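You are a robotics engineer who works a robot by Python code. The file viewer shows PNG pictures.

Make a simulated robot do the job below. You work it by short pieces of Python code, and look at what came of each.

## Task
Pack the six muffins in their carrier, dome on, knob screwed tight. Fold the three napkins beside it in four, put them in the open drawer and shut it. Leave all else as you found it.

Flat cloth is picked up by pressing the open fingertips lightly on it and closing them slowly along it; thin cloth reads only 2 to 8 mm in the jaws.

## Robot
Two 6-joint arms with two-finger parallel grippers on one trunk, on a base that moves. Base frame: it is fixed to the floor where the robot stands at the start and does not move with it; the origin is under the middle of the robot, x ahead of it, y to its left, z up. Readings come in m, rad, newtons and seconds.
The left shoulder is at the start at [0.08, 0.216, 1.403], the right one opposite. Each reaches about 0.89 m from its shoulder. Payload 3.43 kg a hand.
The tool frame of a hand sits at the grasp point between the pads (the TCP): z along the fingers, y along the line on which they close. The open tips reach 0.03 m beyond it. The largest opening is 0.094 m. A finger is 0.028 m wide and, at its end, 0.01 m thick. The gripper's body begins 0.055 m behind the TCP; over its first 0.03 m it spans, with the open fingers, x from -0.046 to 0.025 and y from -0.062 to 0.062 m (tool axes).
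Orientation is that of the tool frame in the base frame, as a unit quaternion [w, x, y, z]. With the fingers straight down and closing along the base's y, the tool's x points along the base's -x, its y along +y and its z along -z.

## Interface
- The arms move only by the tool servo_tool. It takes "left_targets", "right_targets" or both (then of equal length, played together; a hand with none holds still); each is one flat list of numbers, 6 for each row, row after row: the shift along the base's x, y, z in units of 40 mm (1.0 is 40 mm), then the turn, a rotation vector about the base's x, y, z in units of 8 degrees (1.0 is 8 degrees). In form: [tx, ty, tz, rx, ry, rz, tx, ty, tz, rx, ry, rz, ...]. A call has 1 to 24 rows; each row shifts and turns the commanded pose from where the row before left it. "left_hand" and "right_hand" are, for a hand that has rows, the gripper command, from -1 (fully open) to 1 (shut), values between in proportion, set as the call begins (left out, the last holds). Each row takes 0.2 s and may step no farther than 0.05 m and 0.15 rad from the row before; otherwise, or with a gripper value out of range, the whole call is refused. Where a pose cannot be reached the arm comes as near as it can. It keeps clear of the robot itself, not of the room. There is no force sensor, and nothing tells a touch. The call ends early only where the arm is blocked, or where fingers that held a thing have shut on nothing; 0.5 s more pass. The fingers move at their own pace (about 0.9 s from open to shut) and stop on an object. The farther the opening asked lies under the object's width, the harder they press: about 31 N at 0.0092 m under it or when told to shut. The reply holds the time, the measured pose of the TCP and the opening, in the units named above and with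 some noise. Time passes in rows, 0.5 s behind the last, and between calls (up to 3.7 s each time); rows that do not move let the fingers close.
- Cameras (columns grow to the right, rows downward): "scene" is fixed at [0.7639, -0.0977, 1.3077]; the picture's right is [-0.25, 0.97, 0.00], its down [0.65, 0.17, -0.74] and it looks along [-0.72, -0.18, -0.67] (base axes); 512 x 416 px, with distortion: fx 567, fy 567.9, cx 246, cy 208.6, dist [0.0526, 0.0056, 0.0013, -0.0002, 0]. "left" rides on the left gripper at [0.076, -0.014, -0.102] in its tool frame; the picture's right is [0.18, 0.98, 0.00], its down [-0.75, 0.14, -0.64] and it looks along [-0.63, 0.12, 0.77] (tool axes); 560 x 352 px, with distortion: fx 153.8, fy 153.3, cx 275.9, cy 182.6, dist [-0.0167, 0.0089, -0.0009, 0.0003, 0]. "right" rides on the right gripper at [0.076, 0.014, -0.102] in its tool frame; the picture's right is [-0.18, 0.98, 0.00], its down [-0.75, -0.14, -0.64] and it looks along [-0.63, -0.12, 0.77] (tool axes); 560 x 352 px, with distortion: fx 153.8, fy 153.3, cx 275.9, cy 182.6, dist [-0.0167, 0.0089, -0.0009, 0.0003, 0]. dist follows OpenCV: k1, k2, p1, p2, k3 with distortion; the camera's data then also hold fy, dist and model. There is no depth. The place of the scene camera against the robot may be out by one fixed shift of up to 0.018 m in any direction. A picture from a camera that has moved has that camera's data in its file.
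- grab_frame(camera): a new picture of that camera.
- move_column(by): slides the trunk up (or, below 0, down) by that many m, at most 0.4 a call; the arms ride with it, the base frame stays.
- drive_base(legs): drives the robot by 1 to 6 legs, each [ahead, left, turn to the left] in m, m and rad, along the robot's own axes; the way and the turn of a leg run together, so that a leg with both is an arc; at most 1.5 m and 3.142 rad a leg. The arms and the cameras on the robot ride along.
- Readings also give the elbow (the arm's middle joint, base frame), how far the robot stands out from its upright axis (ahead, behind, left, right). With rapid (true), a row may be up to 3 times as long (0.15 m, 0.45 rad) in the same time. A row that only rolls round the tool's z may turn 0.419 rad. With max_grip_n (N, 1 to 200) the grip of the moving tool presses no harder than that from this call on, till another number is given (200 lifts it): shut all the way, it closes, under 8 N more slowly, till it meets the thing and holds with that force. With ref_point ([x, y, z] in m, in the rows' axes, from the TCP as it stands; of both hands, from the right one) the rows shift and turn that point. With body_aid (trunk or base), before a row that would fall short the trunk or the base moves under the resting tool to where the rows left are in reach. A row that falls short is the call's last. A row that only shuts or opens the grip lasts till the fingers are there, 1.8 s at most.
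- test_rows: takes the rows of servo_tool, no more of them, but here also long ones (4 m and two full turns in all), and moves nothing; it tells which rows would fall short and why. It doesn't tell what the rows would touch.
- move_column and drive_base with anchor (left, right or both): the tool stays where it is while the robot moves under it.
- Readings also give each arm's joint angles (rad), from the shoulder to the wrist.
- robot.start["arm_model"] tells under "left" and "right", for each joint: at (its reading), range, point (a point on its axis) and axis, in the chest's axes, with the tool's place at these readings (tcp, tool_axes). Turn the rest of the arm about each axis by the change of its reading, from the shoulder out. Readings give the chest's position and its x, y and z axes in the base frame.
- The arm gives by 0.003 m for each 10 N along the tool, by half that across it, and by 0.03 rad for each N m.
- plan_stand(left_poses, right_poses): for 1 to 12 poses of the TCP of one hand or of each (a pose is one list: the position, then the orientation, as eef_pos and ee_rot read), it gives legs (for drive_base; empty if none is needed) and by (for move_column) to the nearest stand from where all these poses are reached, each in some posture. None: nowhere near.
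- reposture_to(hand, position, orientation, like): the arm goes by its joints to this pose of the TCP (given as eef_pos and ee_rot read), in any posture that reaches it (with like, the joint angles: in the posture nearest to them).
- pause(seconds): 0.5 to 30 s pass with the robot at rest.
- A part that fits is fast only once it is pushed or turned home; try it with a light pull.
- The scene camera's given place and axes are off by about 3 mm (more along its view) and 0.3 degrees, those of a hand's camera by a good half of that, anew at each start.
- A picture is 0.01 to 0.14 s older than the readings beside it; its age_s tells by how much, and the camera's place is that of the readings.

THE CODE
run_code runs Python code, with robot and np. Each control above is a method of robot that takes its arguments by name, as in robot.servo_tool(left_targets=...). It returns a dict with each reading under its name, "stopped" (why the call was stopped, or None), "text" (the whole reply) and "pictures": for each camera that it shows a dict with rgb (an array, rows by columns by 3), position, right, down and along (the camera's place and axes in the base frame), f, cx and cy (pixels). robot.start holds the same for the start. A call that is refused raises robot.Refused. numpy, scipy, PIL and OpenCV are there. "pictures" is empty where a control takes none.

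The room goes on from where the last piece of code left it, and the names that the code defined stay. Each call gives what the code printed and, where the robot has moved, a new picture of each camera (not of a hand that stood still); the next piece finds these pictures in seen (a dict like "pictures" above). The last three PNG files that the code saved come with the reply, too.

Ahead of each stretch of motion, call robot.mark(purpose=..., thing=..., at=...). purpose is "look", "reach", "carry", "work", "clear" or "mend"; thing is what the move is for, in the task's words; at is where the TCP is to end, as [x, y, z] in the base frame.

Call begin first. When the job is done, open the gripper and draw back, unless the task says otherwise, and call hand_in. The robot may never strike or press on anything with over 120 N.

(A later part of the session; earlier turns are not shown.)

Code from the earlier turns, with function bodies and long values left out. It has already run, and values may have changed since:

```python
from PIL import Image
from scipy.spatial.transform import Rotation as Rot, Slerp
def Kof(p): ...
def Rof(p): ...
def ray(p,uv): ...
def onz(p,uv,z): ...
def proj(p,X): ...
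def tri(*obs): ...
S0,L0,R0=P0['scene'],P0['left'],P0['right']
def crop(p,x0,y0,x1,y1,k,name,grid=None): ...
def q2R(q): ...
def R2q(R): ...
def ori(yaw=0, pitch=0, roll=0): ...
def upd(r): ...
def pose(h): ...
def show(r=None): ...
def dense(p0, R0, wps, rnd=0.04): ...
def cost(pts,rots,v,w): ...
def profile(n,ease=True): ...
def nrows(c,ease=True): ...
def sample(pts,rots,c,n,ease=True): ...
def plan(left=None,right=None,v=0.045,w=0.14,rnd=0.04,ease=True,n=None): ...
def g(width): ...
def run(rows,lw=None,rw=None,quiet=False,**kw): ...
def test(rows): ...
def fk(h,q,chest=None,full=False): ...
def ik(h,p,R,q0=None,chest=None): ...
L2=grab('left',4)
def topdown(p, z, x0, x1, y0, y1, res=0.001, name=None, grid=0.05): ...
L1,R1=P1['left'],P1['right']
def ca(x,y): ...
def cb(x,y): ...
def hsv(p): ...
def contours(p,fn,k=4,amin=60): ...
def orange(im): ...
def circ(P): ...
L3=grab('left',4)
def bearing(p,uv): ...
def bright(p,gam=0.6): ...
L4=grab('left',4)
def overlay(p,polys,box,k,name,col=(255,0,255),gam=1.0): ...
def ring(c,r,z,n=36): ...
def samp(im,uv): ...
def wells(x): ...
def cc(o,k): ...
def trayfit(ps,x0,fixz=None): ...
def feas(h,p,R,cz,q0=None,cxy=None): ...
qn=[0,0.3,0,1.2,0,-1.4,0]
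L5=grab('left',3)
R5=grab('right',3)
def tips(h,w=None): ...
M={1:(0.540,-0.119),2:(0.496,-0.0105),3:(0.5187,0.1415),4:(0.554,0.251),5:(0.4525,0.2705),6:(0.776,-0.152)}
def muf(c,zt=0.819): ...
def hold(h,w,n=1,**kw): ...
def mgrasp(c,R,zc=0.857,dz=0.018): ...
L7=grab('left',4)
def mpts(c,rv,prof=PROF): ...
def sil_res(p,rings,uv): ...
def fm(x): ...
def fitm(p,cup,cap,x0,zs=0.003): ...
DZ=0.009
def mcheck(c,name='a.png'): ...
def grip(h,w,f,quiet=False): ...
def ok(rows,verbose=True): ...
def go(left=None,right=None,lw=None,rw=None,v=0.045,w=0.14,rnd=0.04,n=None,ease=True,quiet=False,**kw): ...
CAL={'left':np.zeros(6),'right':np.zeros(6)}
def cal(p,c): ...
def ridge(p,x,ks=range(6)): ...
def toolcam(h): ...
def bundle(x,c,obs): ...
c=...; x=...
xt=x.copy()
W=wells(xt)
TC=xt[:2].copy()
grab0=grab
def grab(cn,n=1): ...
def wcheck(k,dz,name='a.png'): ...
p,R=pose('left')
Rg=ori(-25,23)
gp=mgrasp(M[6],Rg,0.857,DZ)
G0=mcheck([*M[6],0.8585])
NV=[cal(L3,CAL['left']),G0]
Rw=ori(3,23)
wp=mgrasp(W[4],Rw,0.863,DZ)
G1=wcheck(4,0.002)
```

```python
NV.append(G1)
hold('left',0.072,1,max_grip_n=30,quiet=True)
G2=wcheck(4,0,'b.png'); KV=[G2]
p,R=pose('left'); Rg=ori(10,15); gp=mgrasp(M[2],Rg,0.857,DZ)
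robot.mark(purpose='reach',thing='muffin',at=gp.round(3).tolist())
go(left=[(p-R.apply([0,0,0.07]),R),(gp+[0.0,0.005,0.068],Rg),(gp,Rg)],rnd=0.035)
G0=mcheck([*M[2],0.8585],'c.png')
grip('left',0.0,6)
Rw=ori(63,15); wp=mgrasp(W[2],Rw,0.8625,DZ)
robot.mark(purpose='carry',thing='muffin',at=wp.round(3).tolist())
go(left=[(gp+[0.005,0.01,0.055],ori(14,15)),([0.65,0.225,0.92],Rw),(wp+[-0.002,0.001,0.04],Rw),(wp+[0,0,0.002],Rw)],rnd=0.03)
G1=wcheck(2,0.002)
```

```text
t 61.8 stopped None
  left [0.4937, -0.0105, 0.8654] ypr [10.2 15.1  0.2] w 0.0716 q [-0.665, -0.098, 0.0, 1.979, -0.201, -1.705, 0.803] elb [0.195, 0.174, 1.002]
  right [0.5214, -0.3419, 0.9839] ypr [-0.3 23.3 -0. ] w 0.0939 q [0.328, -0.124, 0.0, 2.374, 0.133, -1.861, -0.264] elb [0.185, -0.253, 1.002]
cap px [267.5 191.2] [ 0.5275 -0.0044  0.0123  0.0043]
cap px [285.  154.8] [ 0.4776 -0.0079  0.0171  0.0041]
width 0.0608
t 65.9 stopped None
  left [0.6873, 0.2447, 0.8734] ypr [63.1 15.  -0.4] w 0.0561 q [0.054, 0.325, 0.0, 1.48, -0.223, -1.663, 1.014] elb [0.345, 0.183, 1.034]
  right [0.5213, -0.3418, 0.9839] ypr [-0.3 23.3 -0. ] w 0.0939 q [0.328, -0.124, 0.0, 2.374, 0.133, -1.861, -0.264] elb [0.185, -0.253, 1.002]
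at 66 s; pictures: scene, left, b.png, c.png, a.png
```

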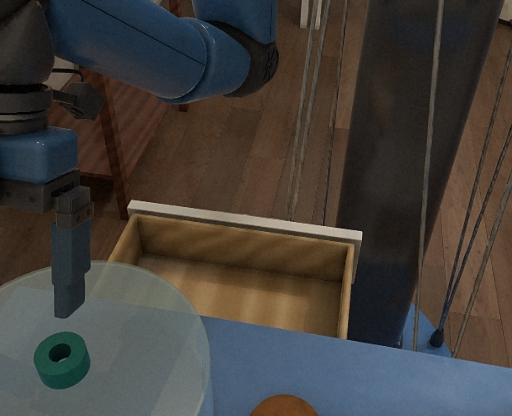

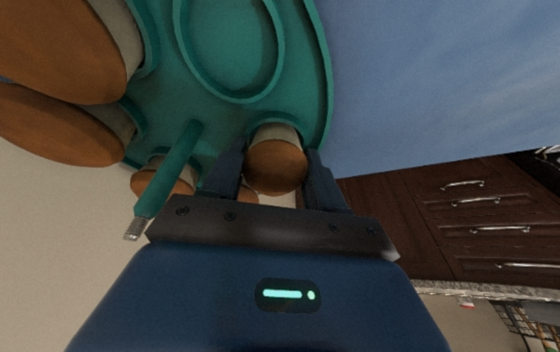

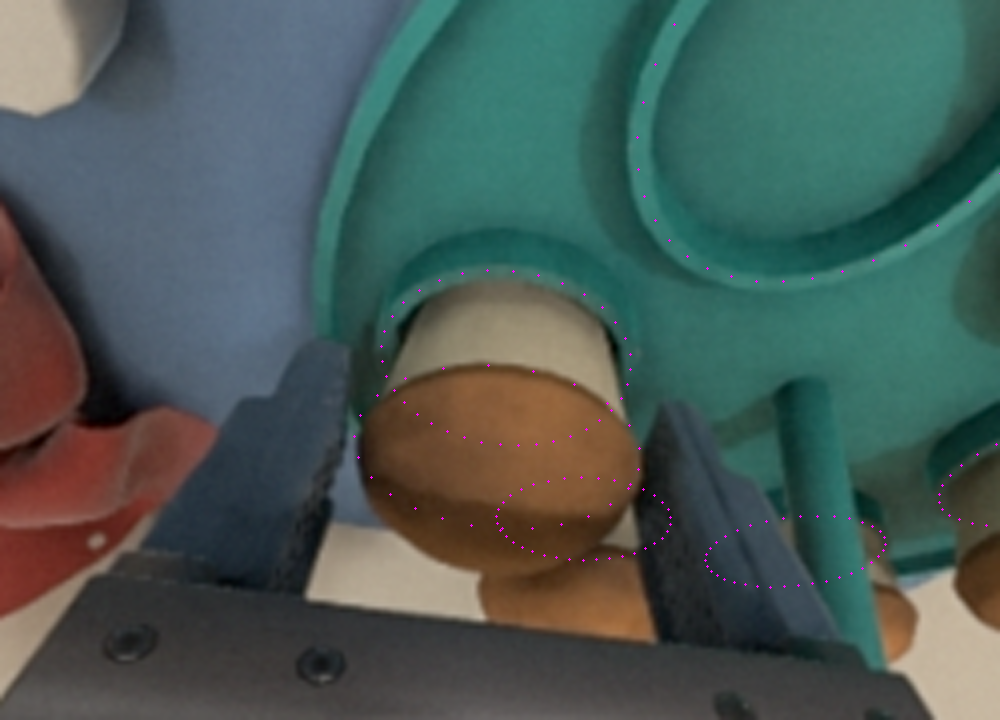

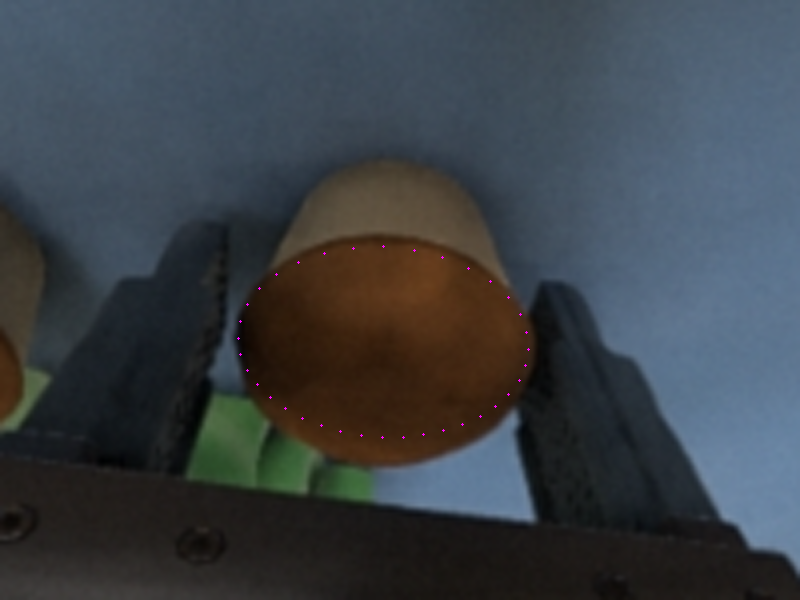

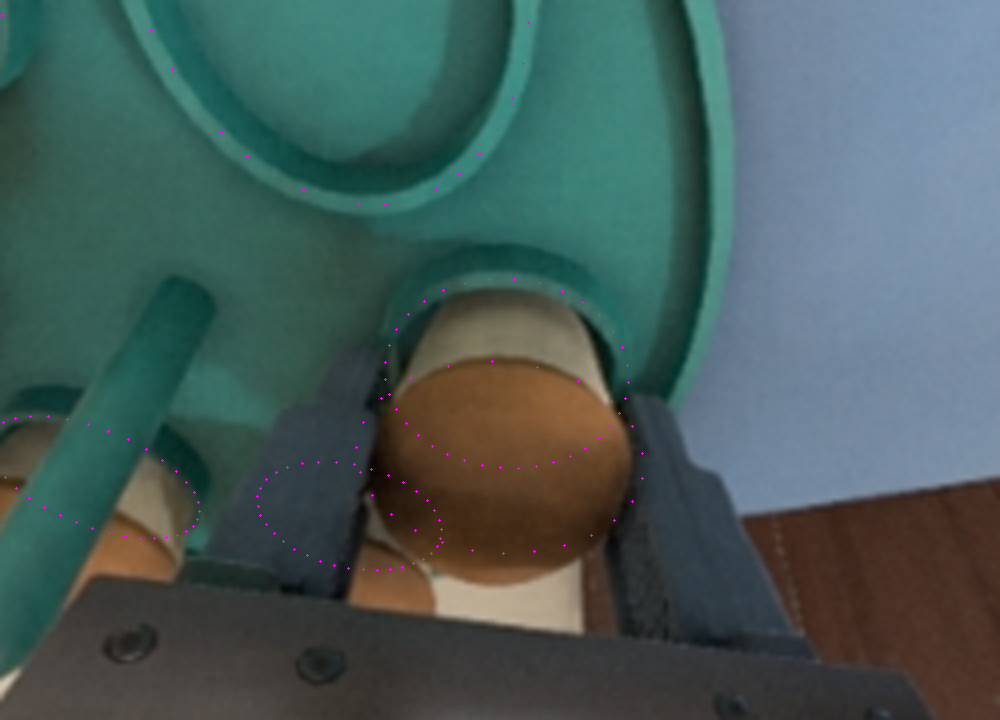

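```python
hold('left',0.072,1,max_grip_n=30,quiet=True)
G2=wcheck(2,0,'b.png'); PV=[G2]
p,R=pose('left'); Rg=ori(-35,15); gp=mgrasp(M[1],Rg,0.857,DZ)
robot.mark(purpose='reach',thing='muffin',at=gp.round(3).tolist())
go(left=[(p-R.apply([0,0,0.075])+[-0.005,0.002,0],ori(58,15)),([0.57,0.02,0.95],ori(-10,17)),(gp-Rg.apply([0,0,0.075]),Rg),(gp,Rg)],rnd=0.035)
G0=mcheck([*M[1],0.8585],'c.png'); DV=[G0]
grip('left',0.0,6)
Rw=ori(-57,15); wp=mgrasp(W[3],Rw,0.8625,DZ)
robot.mark(purpose='carry',thing='muffin',at=wp.round(3).tolist())
go(left=[(gp+[0.003,0.01,0.065],ori(-37,15)),([0.635,0.125,0.93],Rw),(wp+[-0.002,-0.001,0.045],Rw),(wp+[0,0,0.002],Rw)],rnd=0.03)
G1=wcheck(3,0.002)
```

```text
t 70.2 stopped None
  left [0.5369, -0.1166, 0.8651] ypr [-35.   15.3  -0.1] w 0.0719 q [-0.714, 0.122, 0.0, 1.73, -0.026, -1.587, 0.103] elb [0.255, 0.122, 1.011]
  right [0.5215, -0.3419, 0.9838] ypr [-0.3 23.3 -0. ] w 0.0939 q [0.328, -0.124, 0.0, 2.374, 0.133, -1.861, -0.264] elb [0.185, -0.253, 1.002]
width 0.058
t 74.9 stopped None
  left [0.6914, 0.1713, 0.8738] ypr [-57.2  15.2   0.3] w 0.0561 q [0.091, 0.326, 0.0, 1.478, 0.232, -1.67, -1.045] elb [0.345, 0.189, 1.034]
  right [0.5214, -0.3419, 0.9838] ypr [-0.3 23.3 -0. ] w 0.0939 q [0.328, -0.124, 0.0, 2.374, 0.133, -1.861, -0.264] elb [0.185, -0.253, 1.002]
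at 75 s; pictures: scene, left, b.png, c.png, a.png
```

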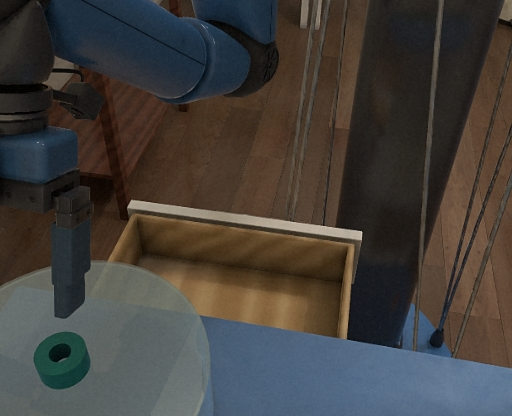

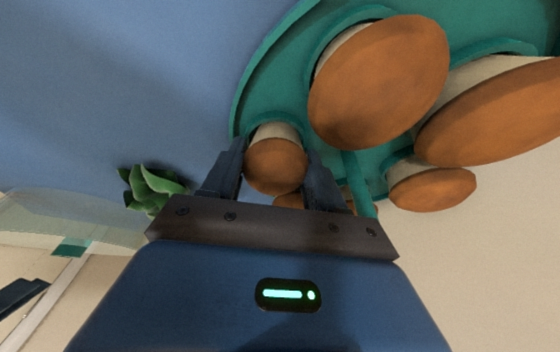

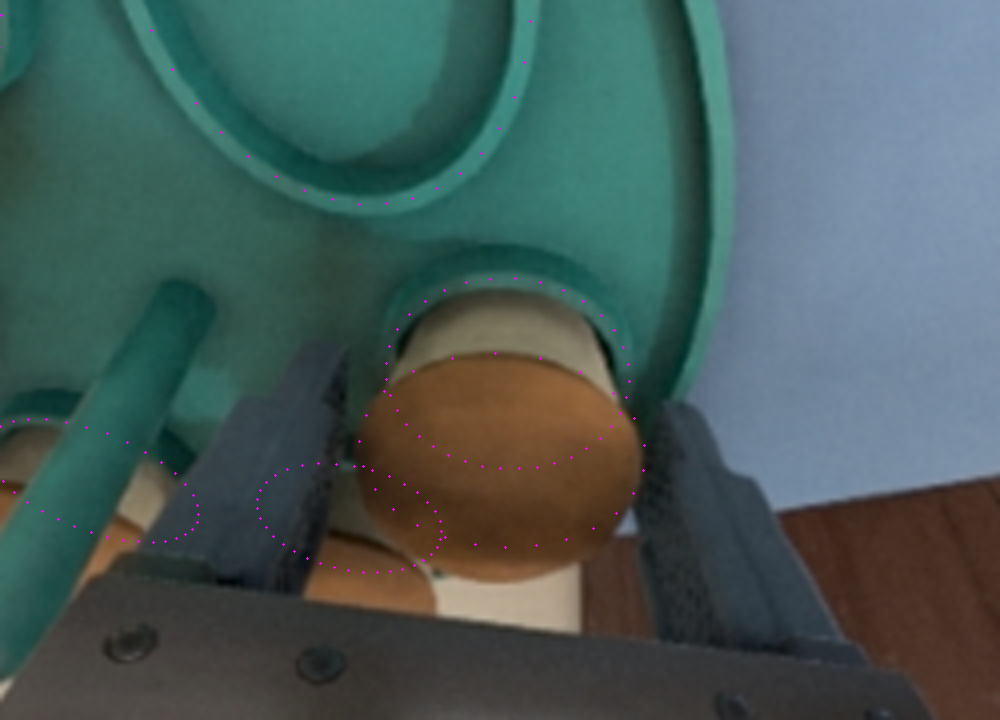

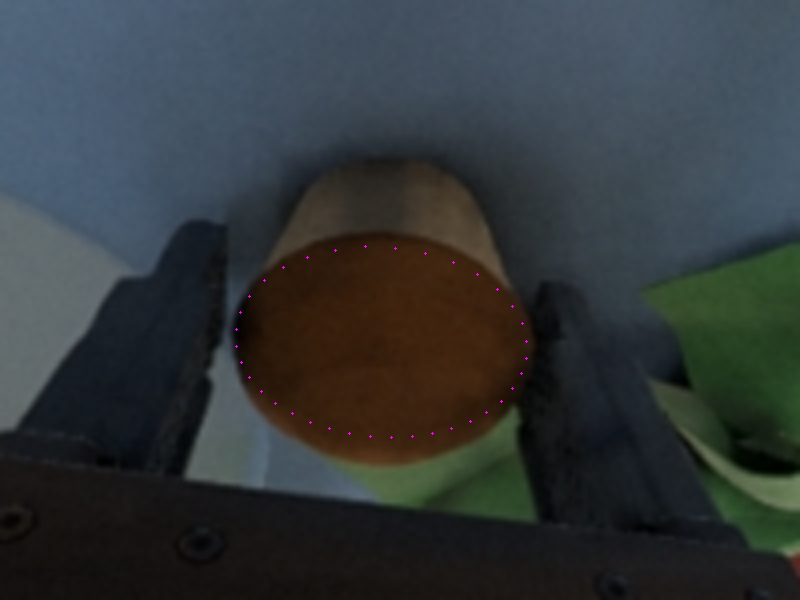

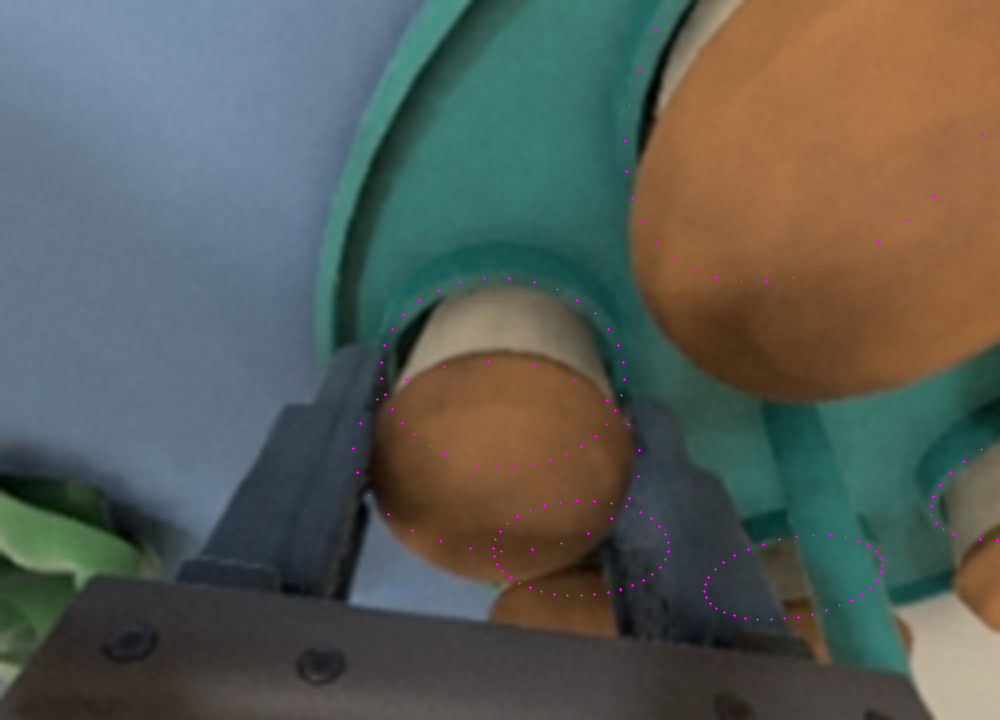

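```python
hold('left',0.072,1,max_grip_n=30,quiet=True)
G2=grab('left',3); DV.append(G2)
def postm(c,zs=0.922,zt=0.936,r1=0.0065,r2=0.004): return [ring(c,r1,zs,16),ring(c,r2,zt,12),ring(c,r1,0.824,12)]
L7c=cal(L7,CAL['left'])
a=overlay(L7c,postm(TC),(150,90,240,200),7,None);b=overlay(PV[0],postm(TC),(110,110,220,250),5.5,None)
Image.fromarray(np.hstack([a,b])).save('a.png')
DC=np.array([0.5469,-0.3025])
def domem(c,zb=0.916,zt=0.898,rb=0.0175,rh=0.0075,R=0.112,z0=0.819): return [ring(c,rb,zb,20),ring(c,rh,zb,12),ring(c,rb,zt,20),ring(c,R,zt,72),ring(c,R,z0,72)]
L1c=cal(L1,CAL['left']);L2c=cal(L2,CAL['left']);L5c=cal(L5,CAL['left']);L0c=cal(L0,CAL['left'])
overlay(L1c,domem(DC),(0,90,200,240),6,'b.png')
overlay(R5,domem(DC),(190,0,460,180),5,'c.png')
```

```text
at 76 s; pictures: scene, left, a.png, b.png, c.png
```

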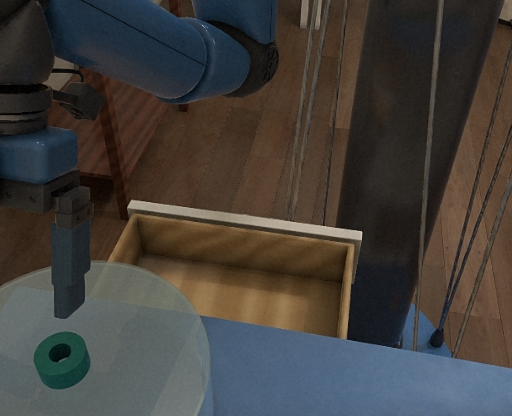

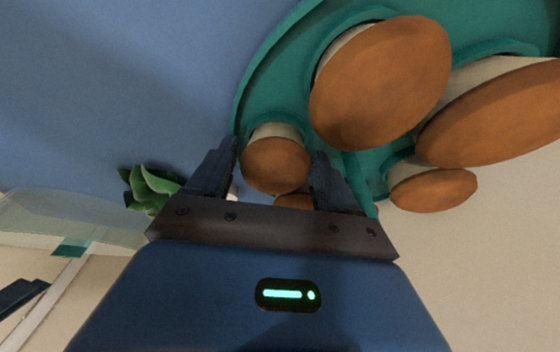

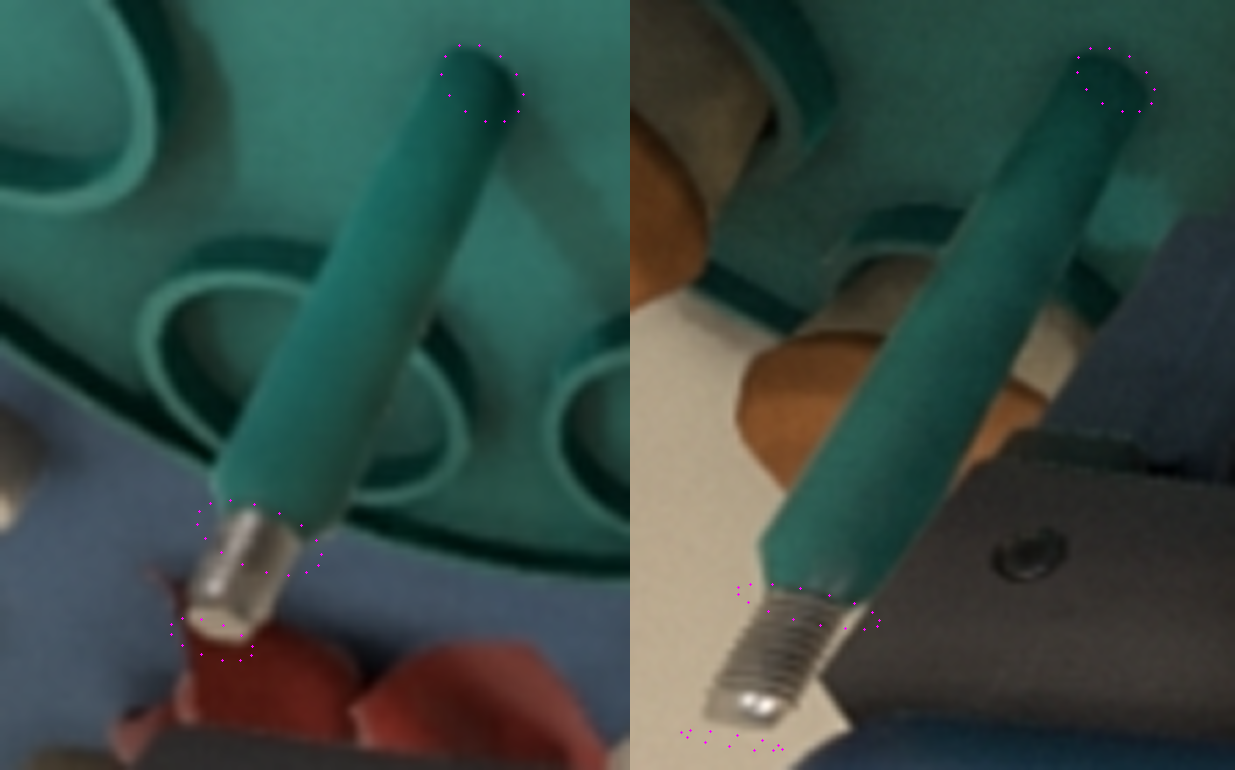

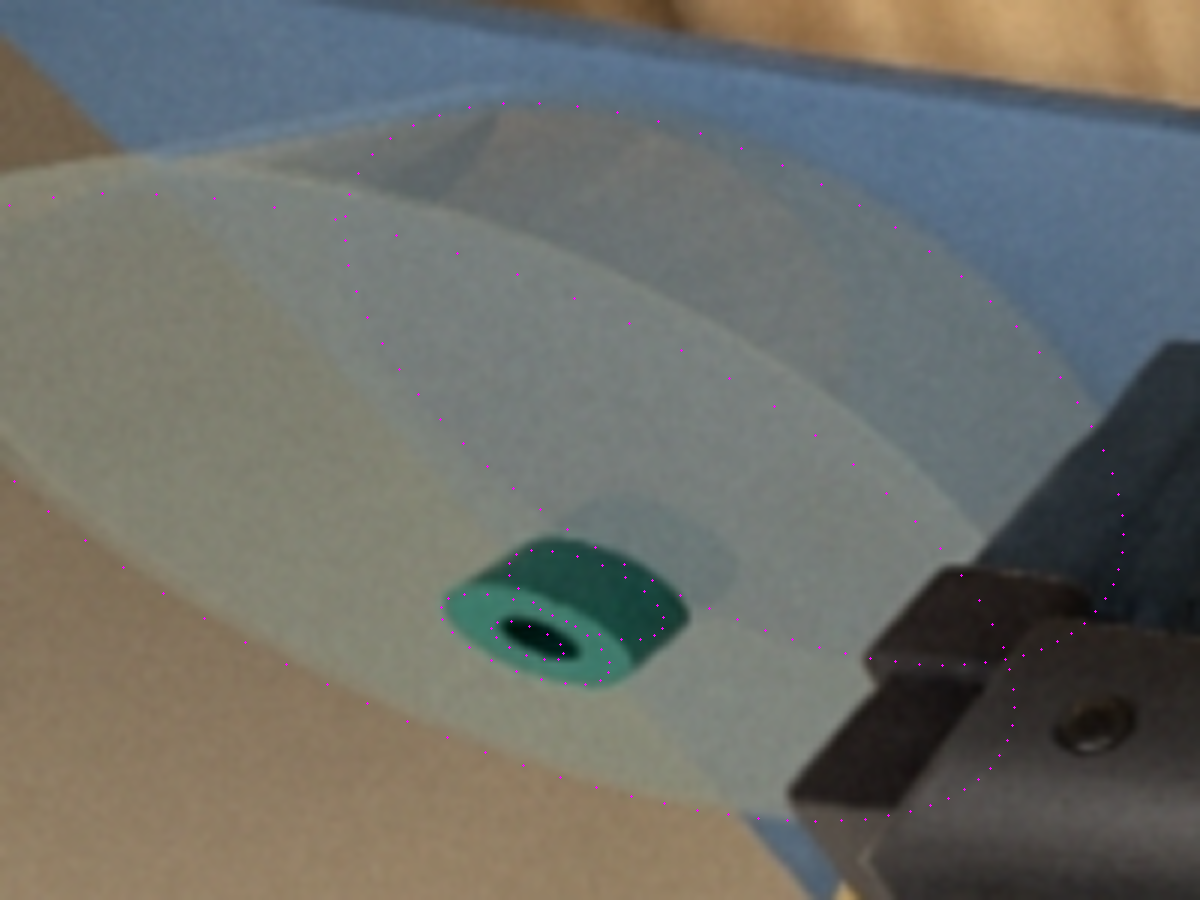

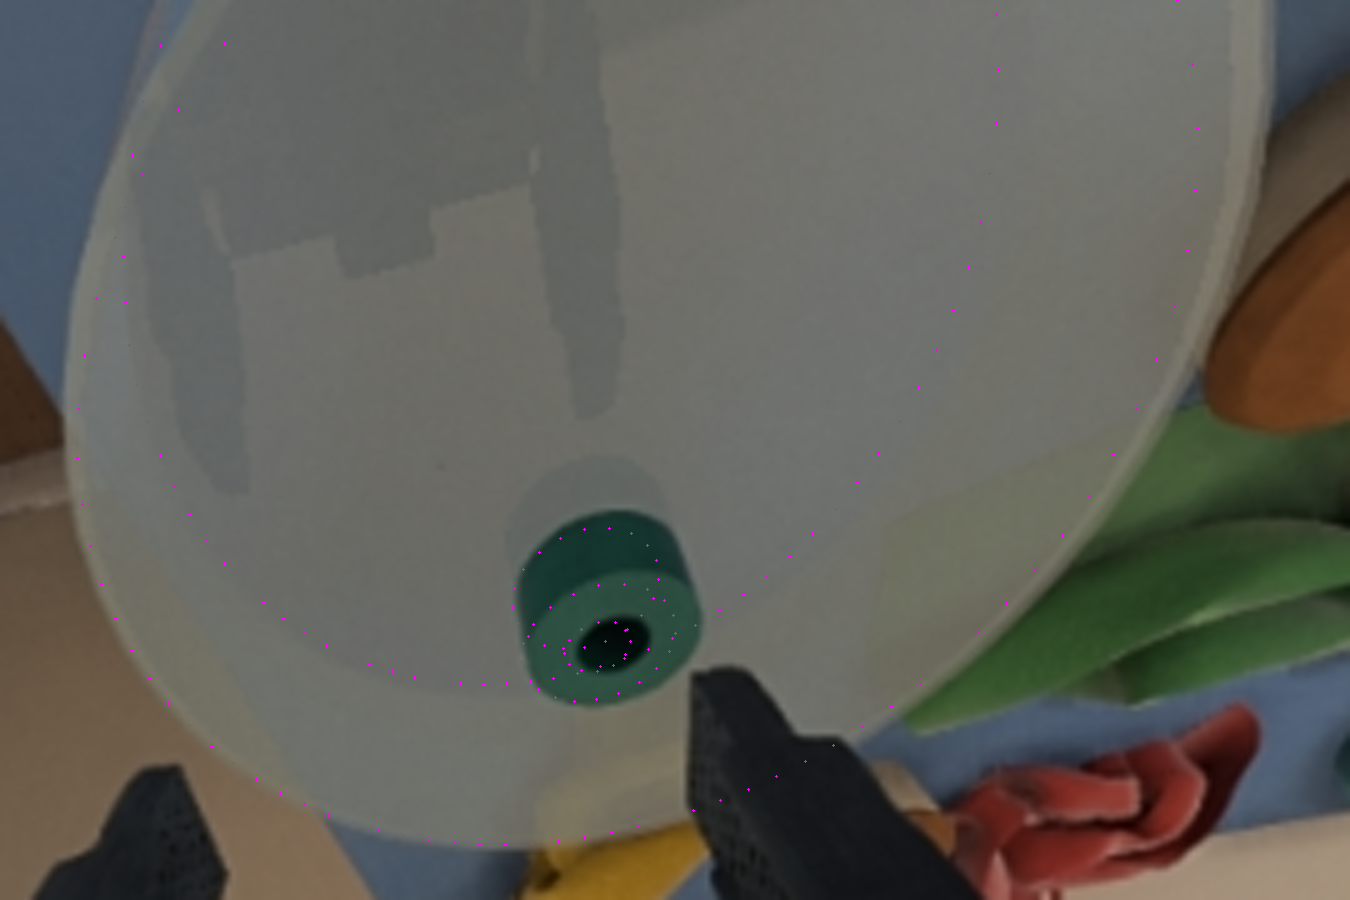

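```python
DC=np.array([0.547,-0.3005])
Rg=ori(-40,9); tipz=0.8985
gp=np.array([*DC,0.907])-Rg.apply([0,0,1])*(0.03-(0.907-tipz))
for nm,p_,R_ in(('pick',gp,Rg),('lift',gp+[0.01,0.03,0.13],Rg),('mid',[0.70,-0.07,1.058],ori(-22,9)),('over',[*TC,1.058],ori(-5,9)),('set',[*TC,0.93],ori(-5,9)),('knob',[0.704,0.04,0.852],ori(0,0)),('screw',[*TC,0.95],ori(0,0)),('screwhi',[*TC,1.0],ori(0,0))):
    print(nm,[round(1000*feas('left',p_,R_,cz,qn)[0],1) for cz in(1.40,1.42,1.43,1.44,1.46)])
```

```text
pick [np.float64(0.0), np.float64(0.0), np.float64(0.0), np.float64(0.0), np.float64(0.0)]
lift [np.float64(0.0), np.float64(0.0), np.float64(0.0), np.float64(0.0), np.float64(0.0)]
mid [np.float64(0.0), np.float64(0.0), np.float64(0.0), np.float64(0.0), np.float64(0.0)]
over [np.float64(0.0), np.float64(0.0), np.float64(0.0), np.float64(0.0), np.float64(0.0)]
set [np.float64(0.0), np.float64(0.0), np.float64(0.0), np.float64(0.0), np.float64(0.0)]
knob [np.float64(0.0), np.float64(0.0), np.float64(0.0), np.float64(0.0), np.float64(0.0)]
screw [np.float64(0.0), np.float64(0.0), np.float64(0.0), np.float64(0.0), np.float64(0.0)]
screwhi [np.float64(0.0), np.float64(0.0), np.float64(0.0), np.float64(0.0), np.float64(0.0)]
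at 76 s; pictures: none, as the robot has not moved
```

```python
DP=7
Rg=ori(-40,DP)
gp=np.array([*DC,0.907])-Rg.apply([0,0,1])*(0.03-(0.907-tipz))
robot.mark(purpose='reach',thing='dome',at=gp.round(3).tolist())
upd(robot.move_column(by=0.055))
p,R=pose('left'); pr,Rr=pose('right')
go(left=[(p+[-0.015,-0.01,0.05],R),([0.63,-0.02,1.0],ori(-45,12)),(gp+[-0.006,0.005,0.075],Rg),(gp+[-0.003,0.003,0.04],Rg)],
   right=[([0.44,-0.47,1.04],ori(20,23)),([0.40,-0.56,1.04],ori(42,23))],lw=0.056)
D1=grab('left',3); RV=[grab('right',3)]
overlay(D1,domem(DC,0.915,0.894,0.018,0.0075,0.115)[:3],(230,100,330,180),10,'a.png')
```

```text
14 rows: right hand would fall short: row 6, 7, 8, 9, 10, 11, 12, 13 (row 6: joint 5 at its end (1 is at the shoulder); short by 0.01 m and 0.017 rad; no clear posture reaches the last pose from here; it does with the base -0.141 m ahead and 0.141 to the left; it does with the tool turned by [-0.367, -0.314, -0.209] rad about the base axes; with body_aid the robot looks for a place from which the rows are in reach)

Traceback (most recent call last):
  File "code40", line 8, in <module>
    go(left=[(p+[-0.015,-0.01,0.05],R),([0.63,-0.02,1.0],ori(-45,12)),(gp+[-0.006,0.005,0.075],Rg),(gp+[-0.003,0.003,0.04],Rg)],
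    ~~^^^^^^^^^^^^^^^^^^^^^^^^^^^^^^^^^^^^^^^^^^^^^^^^^^^^^^^^^^^^^^^^^^^^^^^^^^^^^^^^^^^^^^^^^^^^^^^^^^^^^^^^^^^^^^^^^^^^^^^^^^
  File "code31", line 10, in go
    if not ok(rows): raise RuntimeError('not in reach; nothing moved')
                     ^^^^^^^^^^^^^^^^^^^^^^^^^^^^^^^^^^^^^^^^^^^^^^^^^
RuntimeError: not in reach; nothing moved
at 77 s; pictures: scene, right, left
```

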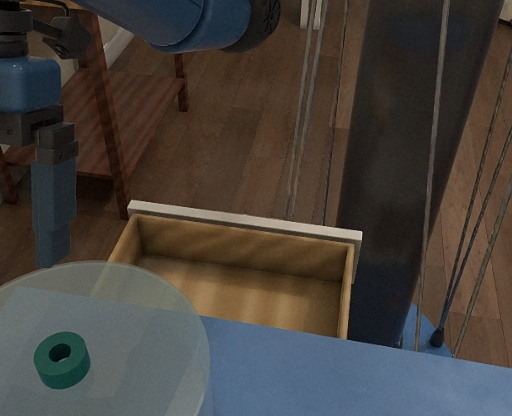

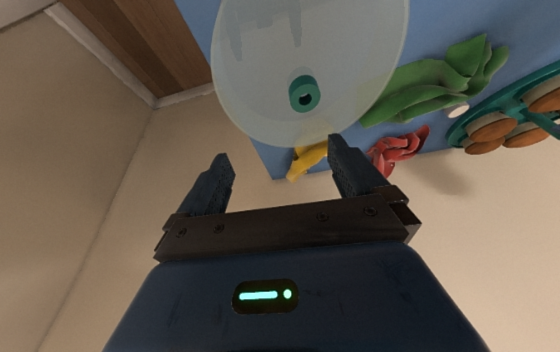

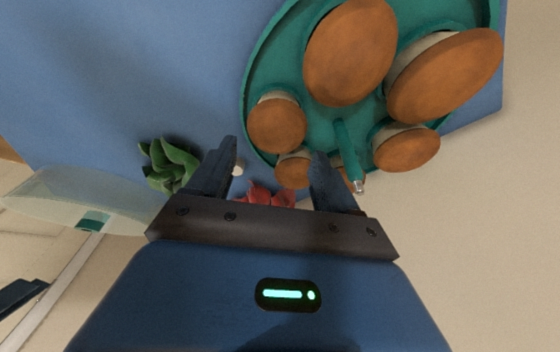

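```python
RV=[grab('right',3)]
go(left=[(p+[-0.015,-0.01,0.05],R),([0.63,-0.02,1.0],ori(-45,12)),(gp+[-0.006,0.005,0.075],Rg),(gp+[-0.003,0.003,0.04],Rg)],
   right=[([0.47,-0.48,1.03],ori(0,25)),([0.43,-0.53,1.02],ori(5,25))],lw=0.056)
D1=grab('left',3); RV.append(grab('right',3))
overlay(D1,domem(DC,0.915,0.894,0.018,0.0075,0.115)[:3],(230,100,330,180),10,'a.png')
```

```text
t 80.1 stopped None
  left [0.5421, -0.2957, 0.9688] ypr [-39.7   7.   -0. ] w 0.0561 q [-0.941, 0.627, 0.0, 1.134, -0.03, -1.642, 0.25] elb [0.336, -0.021, 1.149]
  right [0.4303, -0.5301, 1.0204] ypr [ 5.1 24.8 -0.2] w 0.0939 q [1.072, -0.002, 0.0, 2.171, 0.428, -1.951, -0.96] elb [0.21, -0.2879, 1.058]
at 80 s; pictures: scene, right, left, a.png
```

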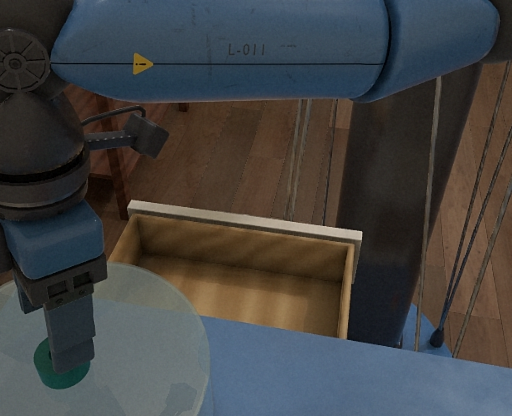

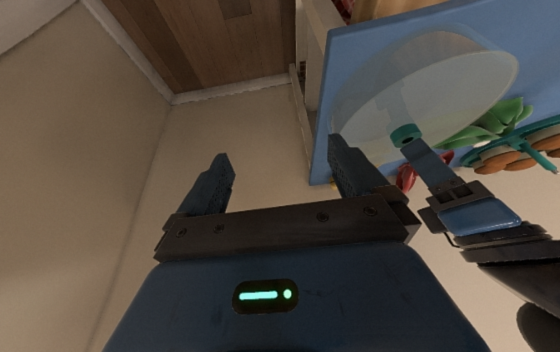

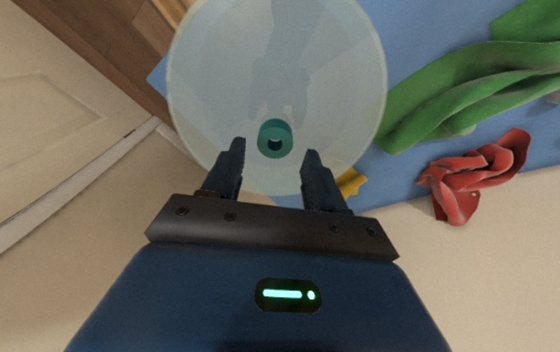

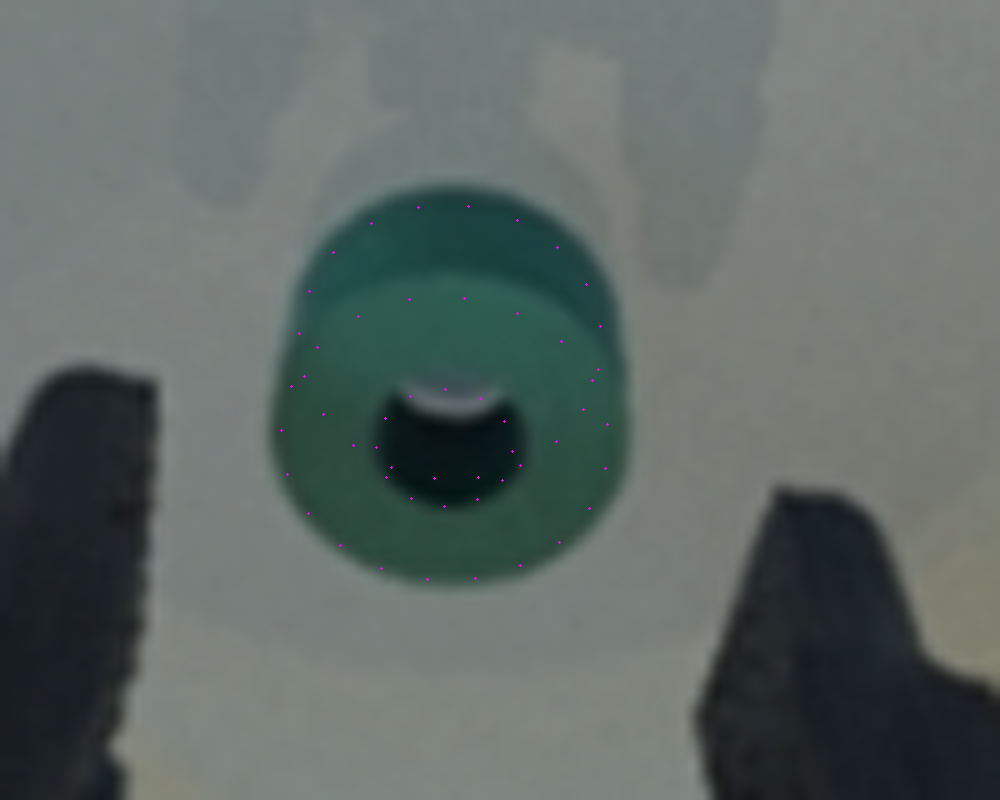

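```python
d10=cc((230,100),10); l6=cc((0,90),6)
X,e=tri((D1,d10(451,441)),(L1c,l6(541,638))); print(X,e)
top=[d10(*u) for u in[(271,430),(300,345),(370,290),(450,273),(540,300),(605,360),(630,440),(600,520),(530,575),(450,590),(370,572),(300,515)]]
for z in(0.913,0.915,0.917): print(z,np.round(circ(onz(D1,top,z)),4))
rim=[(166,75),(170,30),(175,120),(386,75),(380,40),(378,125),(360,155),(340,176),(200,164)]
for z in(0.892,0.894,0.896): print(z,np.round(circ(onz(D1,rim,z)),4))
print(onz(D1,d10(450,185),0.894))
```

```text
[ 0.5461 -0.2993  0.9153] [array([-0.1, -0.1]), array([0.2, 0.1])]
0.913 [ 0.548  -0.3005  0.02    0.0002]
0.915 [ 0.5469 -0.2998  0.0198  0.0002]
0.917 [ 0.5458 -0.2991  0.0195  0.0002]
0.892 [ 0.5473 -0.3002  0.1186  0.0017]
0.894 [ 0.5463 -0.2996  0.1172  0.0017]
0.896 [ 0.5454 -0.299   0.1158  0.0017]
[ 0.5295 -0.2906  0.894 ]
at 80 s; pictures: none, as the robot has not moved
```

```python
DC=np.array([0.5463,-0.2994]); tipz=0.899
gp=np.array([*DC,0.908])-Rg.apply([0,0,1])*(0.03-(0.908-tipz))
go(left=[(gp,Rg)],v=0.025)
grip('left',0.0,31)
D2=grab('left',3); pg,Rgm=pose('left'); print(pg)
overlay(D2,domem(DC,0.9153,0.8945,0.0197,0.008,0.116)[:3],(230,110,330,210),8,'a.png')
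```

```text
t 81.1 stopped None
  left [0.5443, -0.2979, 0.9291] ypr [-40.2   7.   -0.1] w 0.0561 q [-0.939, 0.635, 0.0, 0.995, -0.028, -1.511, 0.241] elb [0.338, -0.023, 1.151]
  right [0.4302, -0.5303, 1.0202] ypr [ 5.1 24.8 -0.2] w 0.0939 q [1.07, -0.002, 0.0, 2.171, 0.426, -1.951, -0.958] elb [0.209, -0.288, 1.058]
width 0.0387
[ 0.5446 -0.298   0.9291]
at 82 s; pictures: scene, left, a.png
```

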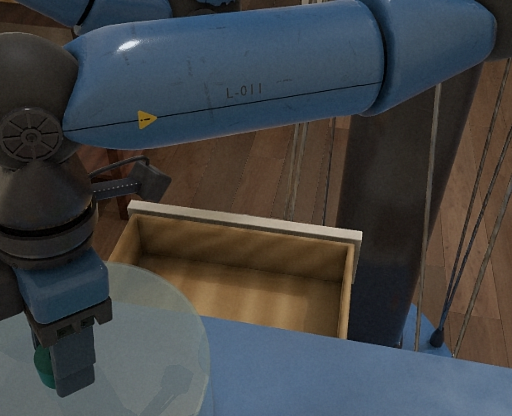

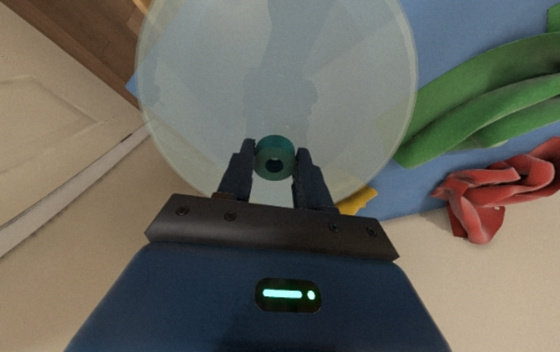

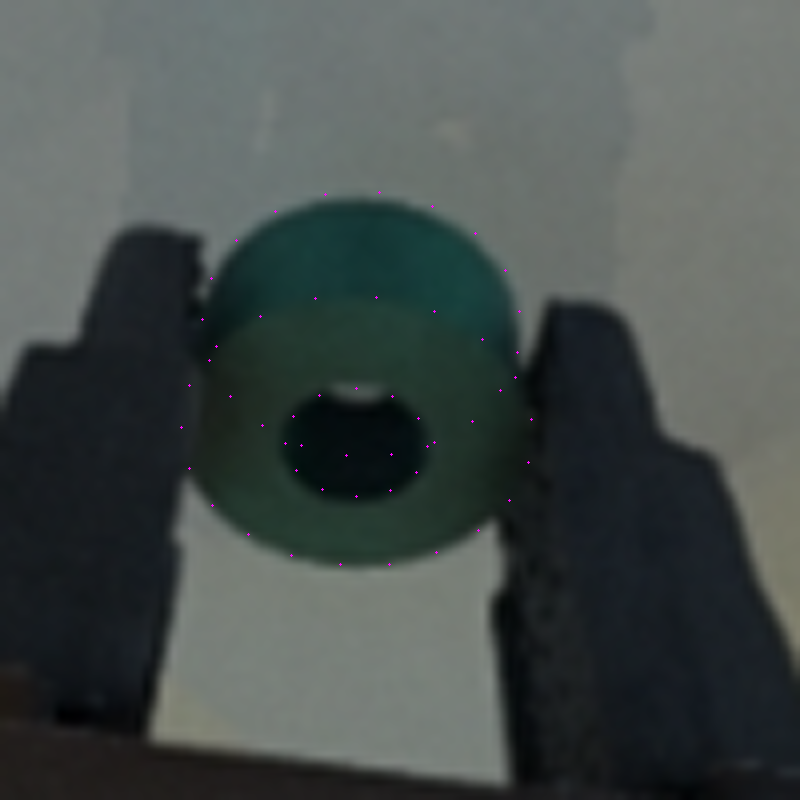

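```python
offD=Rgm.inv().apply(np.array([*DC,0.9153])-pg); print(offD)
Rs=Rot.from_euler('z',35,degrees=True)*Rgm
def dome_tcp(c,zb): return np.array([c[0],c[1],zb])-Rs.apply(offD)
robot.mark(purpose='carry',thing='dome',at=dome_tcp(TC,0.9203).round(3).tolist())
go(left=[(pg+[0.0,0.005,0.085],Rgm),([0.69,-0.08,1.062],Rot.from_euler('z',16,degrees=True)*Rgm),(dome_tcp(TC,1.052)+[-0.002,-0.03,0],Rs),(dome_tcp(TC,1.048),Rs),(dome_tcp(TC,0.99),Rs)],v=0.04,rnd=0.05)
D3=grab('left',4); p,R=pose('left'); bc=p+R.apply(offD); print(bc)
overlay(D3,domem(bc[:2],bc[2],bc[2]-0.0208,0.0197,0.008,0.116,bc[2]-0.0963)+[ring(TC,0.004,0.9335,12),ring(TC,0.0063,0.824,12)],(120,0,440,230),4,'a.png')
overlay(D3,[ring(TC,0.004,0.9335,12),ring(bc,0.008,bc[2],12)],(230,90,330,210),8,'b.png',gam=0.7)
```

```text
[-0.0005  0.0001  0.014 ]
t 87.1 stopped None
  left [0.7561, 0.2113, 1.0038] ypr [-5.4  7.1 -0. ] w 0.0387 q [0.075, 0.567, 0.0, 1.349, 0.021, -1.792, -0.159] elb [0.42, 0.191, 1.135]
  right [0.4298, -0.5296, 1.0198] ypr [ 5.1 24.8 -0.2] w 0.0939 q [1.072, -0.003, 0.0, 2.173, 0.426, -1.95, -0.96] elb [0.209, -0.287, 1.058]
[0.7583 0.2111 0.99  ]
at 87 s; pictures: scene, left, a.png, b.png
```

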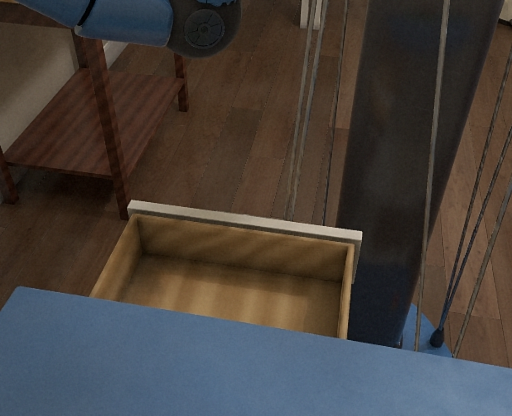

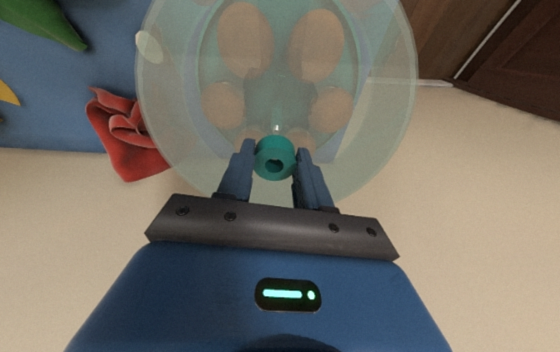

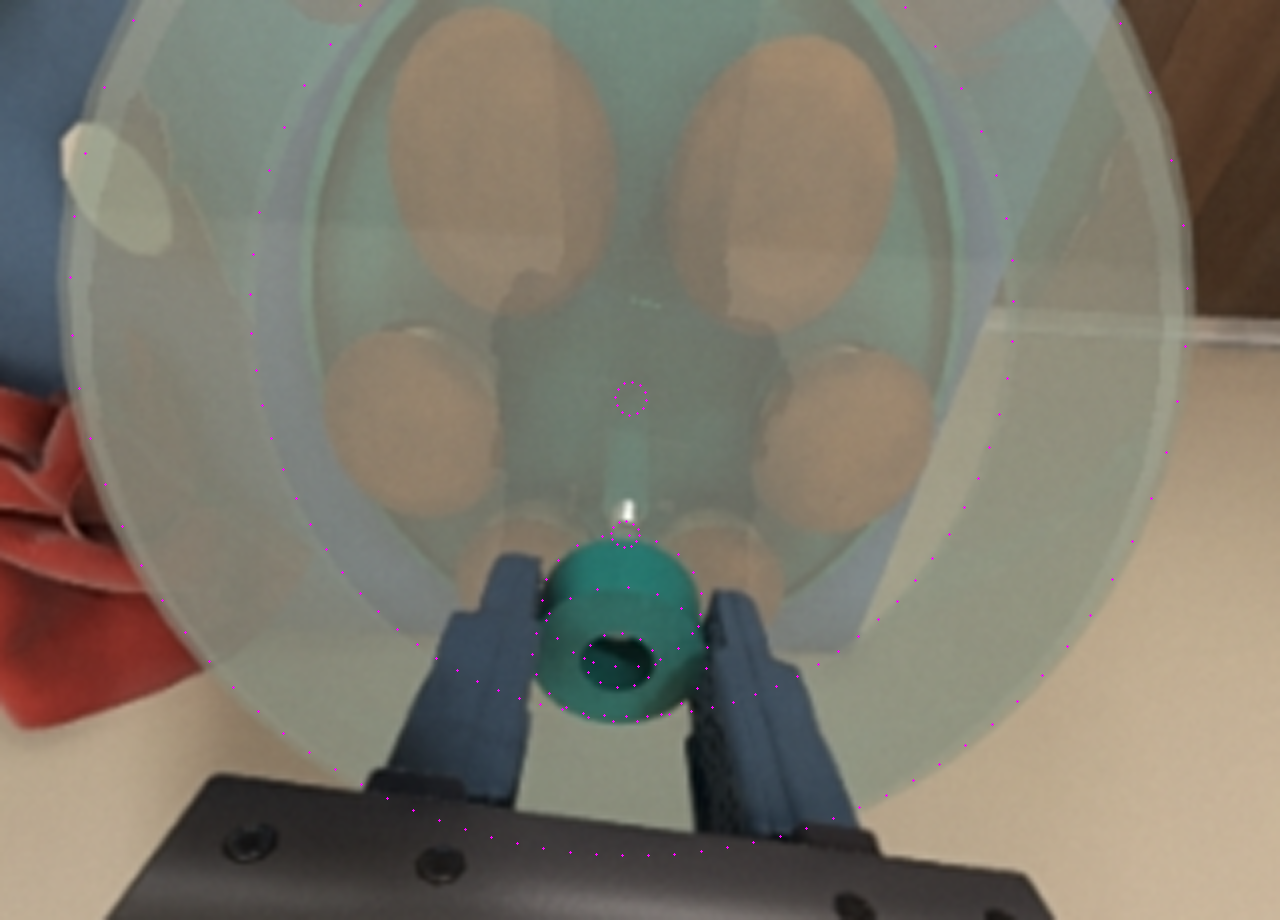

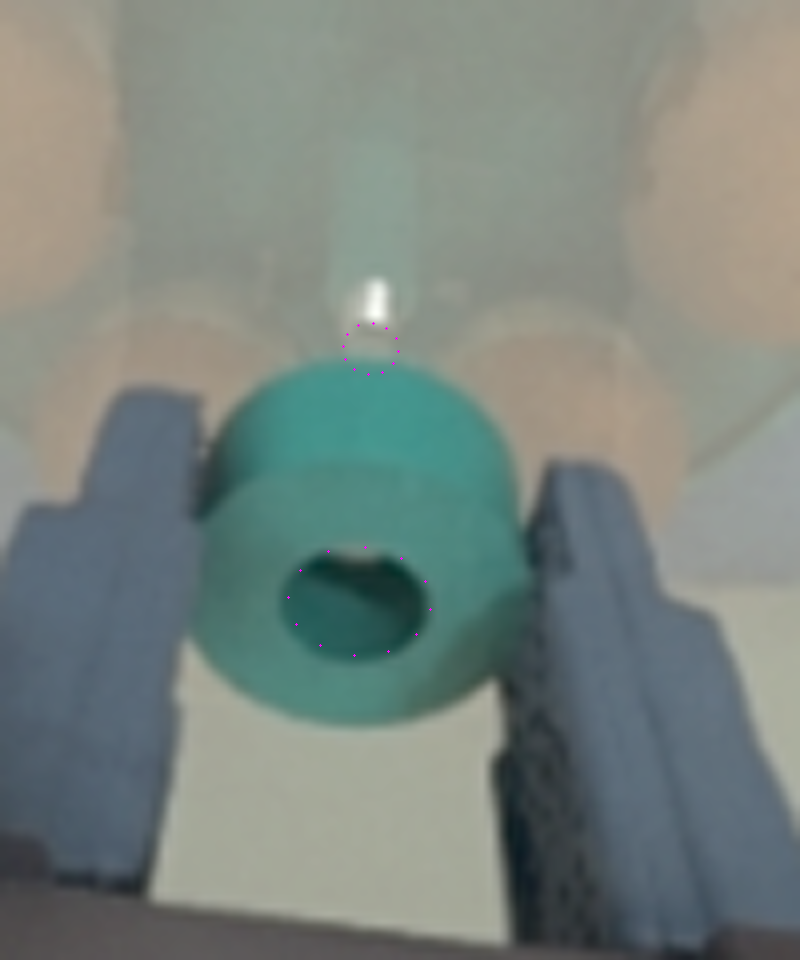

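```python
go(left=[(dome_tcp(TC+[0,0.0002],0.9235),Rs)],v=0.012)
D4=grab('left',4); p,R=pose('left'); bc=p+R.apply(offD); print(bc)
overlay(D4,domem(bc[:2],bc[2],bc[2]-0.0208,0.0197,0.008,0.116,bc[2]-0.0963)[3:]+[ring(TC,0.004,0.9335,12),ring(bc,0.008,bc[2],12)],(120,0,440,230),4,'a.png')
```

```text
t 88.8 stopped None
  left [0.7554, 0.2106, 0.937] ypr [-5.1  7.  -0. ] w 0.0387 q [0.075, 0.539, 0.0, 1.187, 0.019, -1.606, -0.155] elb [0.411, 0.191, 1.129]
  right [0.4298, -0.5297, 1.0197] ypr [ 5.1 24.8 -0.2] w 0.0939 q [1.072, -0.003, 0.0, 2.173, 0.426, -1.95, -0.96] elb [0.209, -0.287, 1.058]
[0.7576 0.2105 0.9232]
at 89 s; pictures: scene, left, a.png
```

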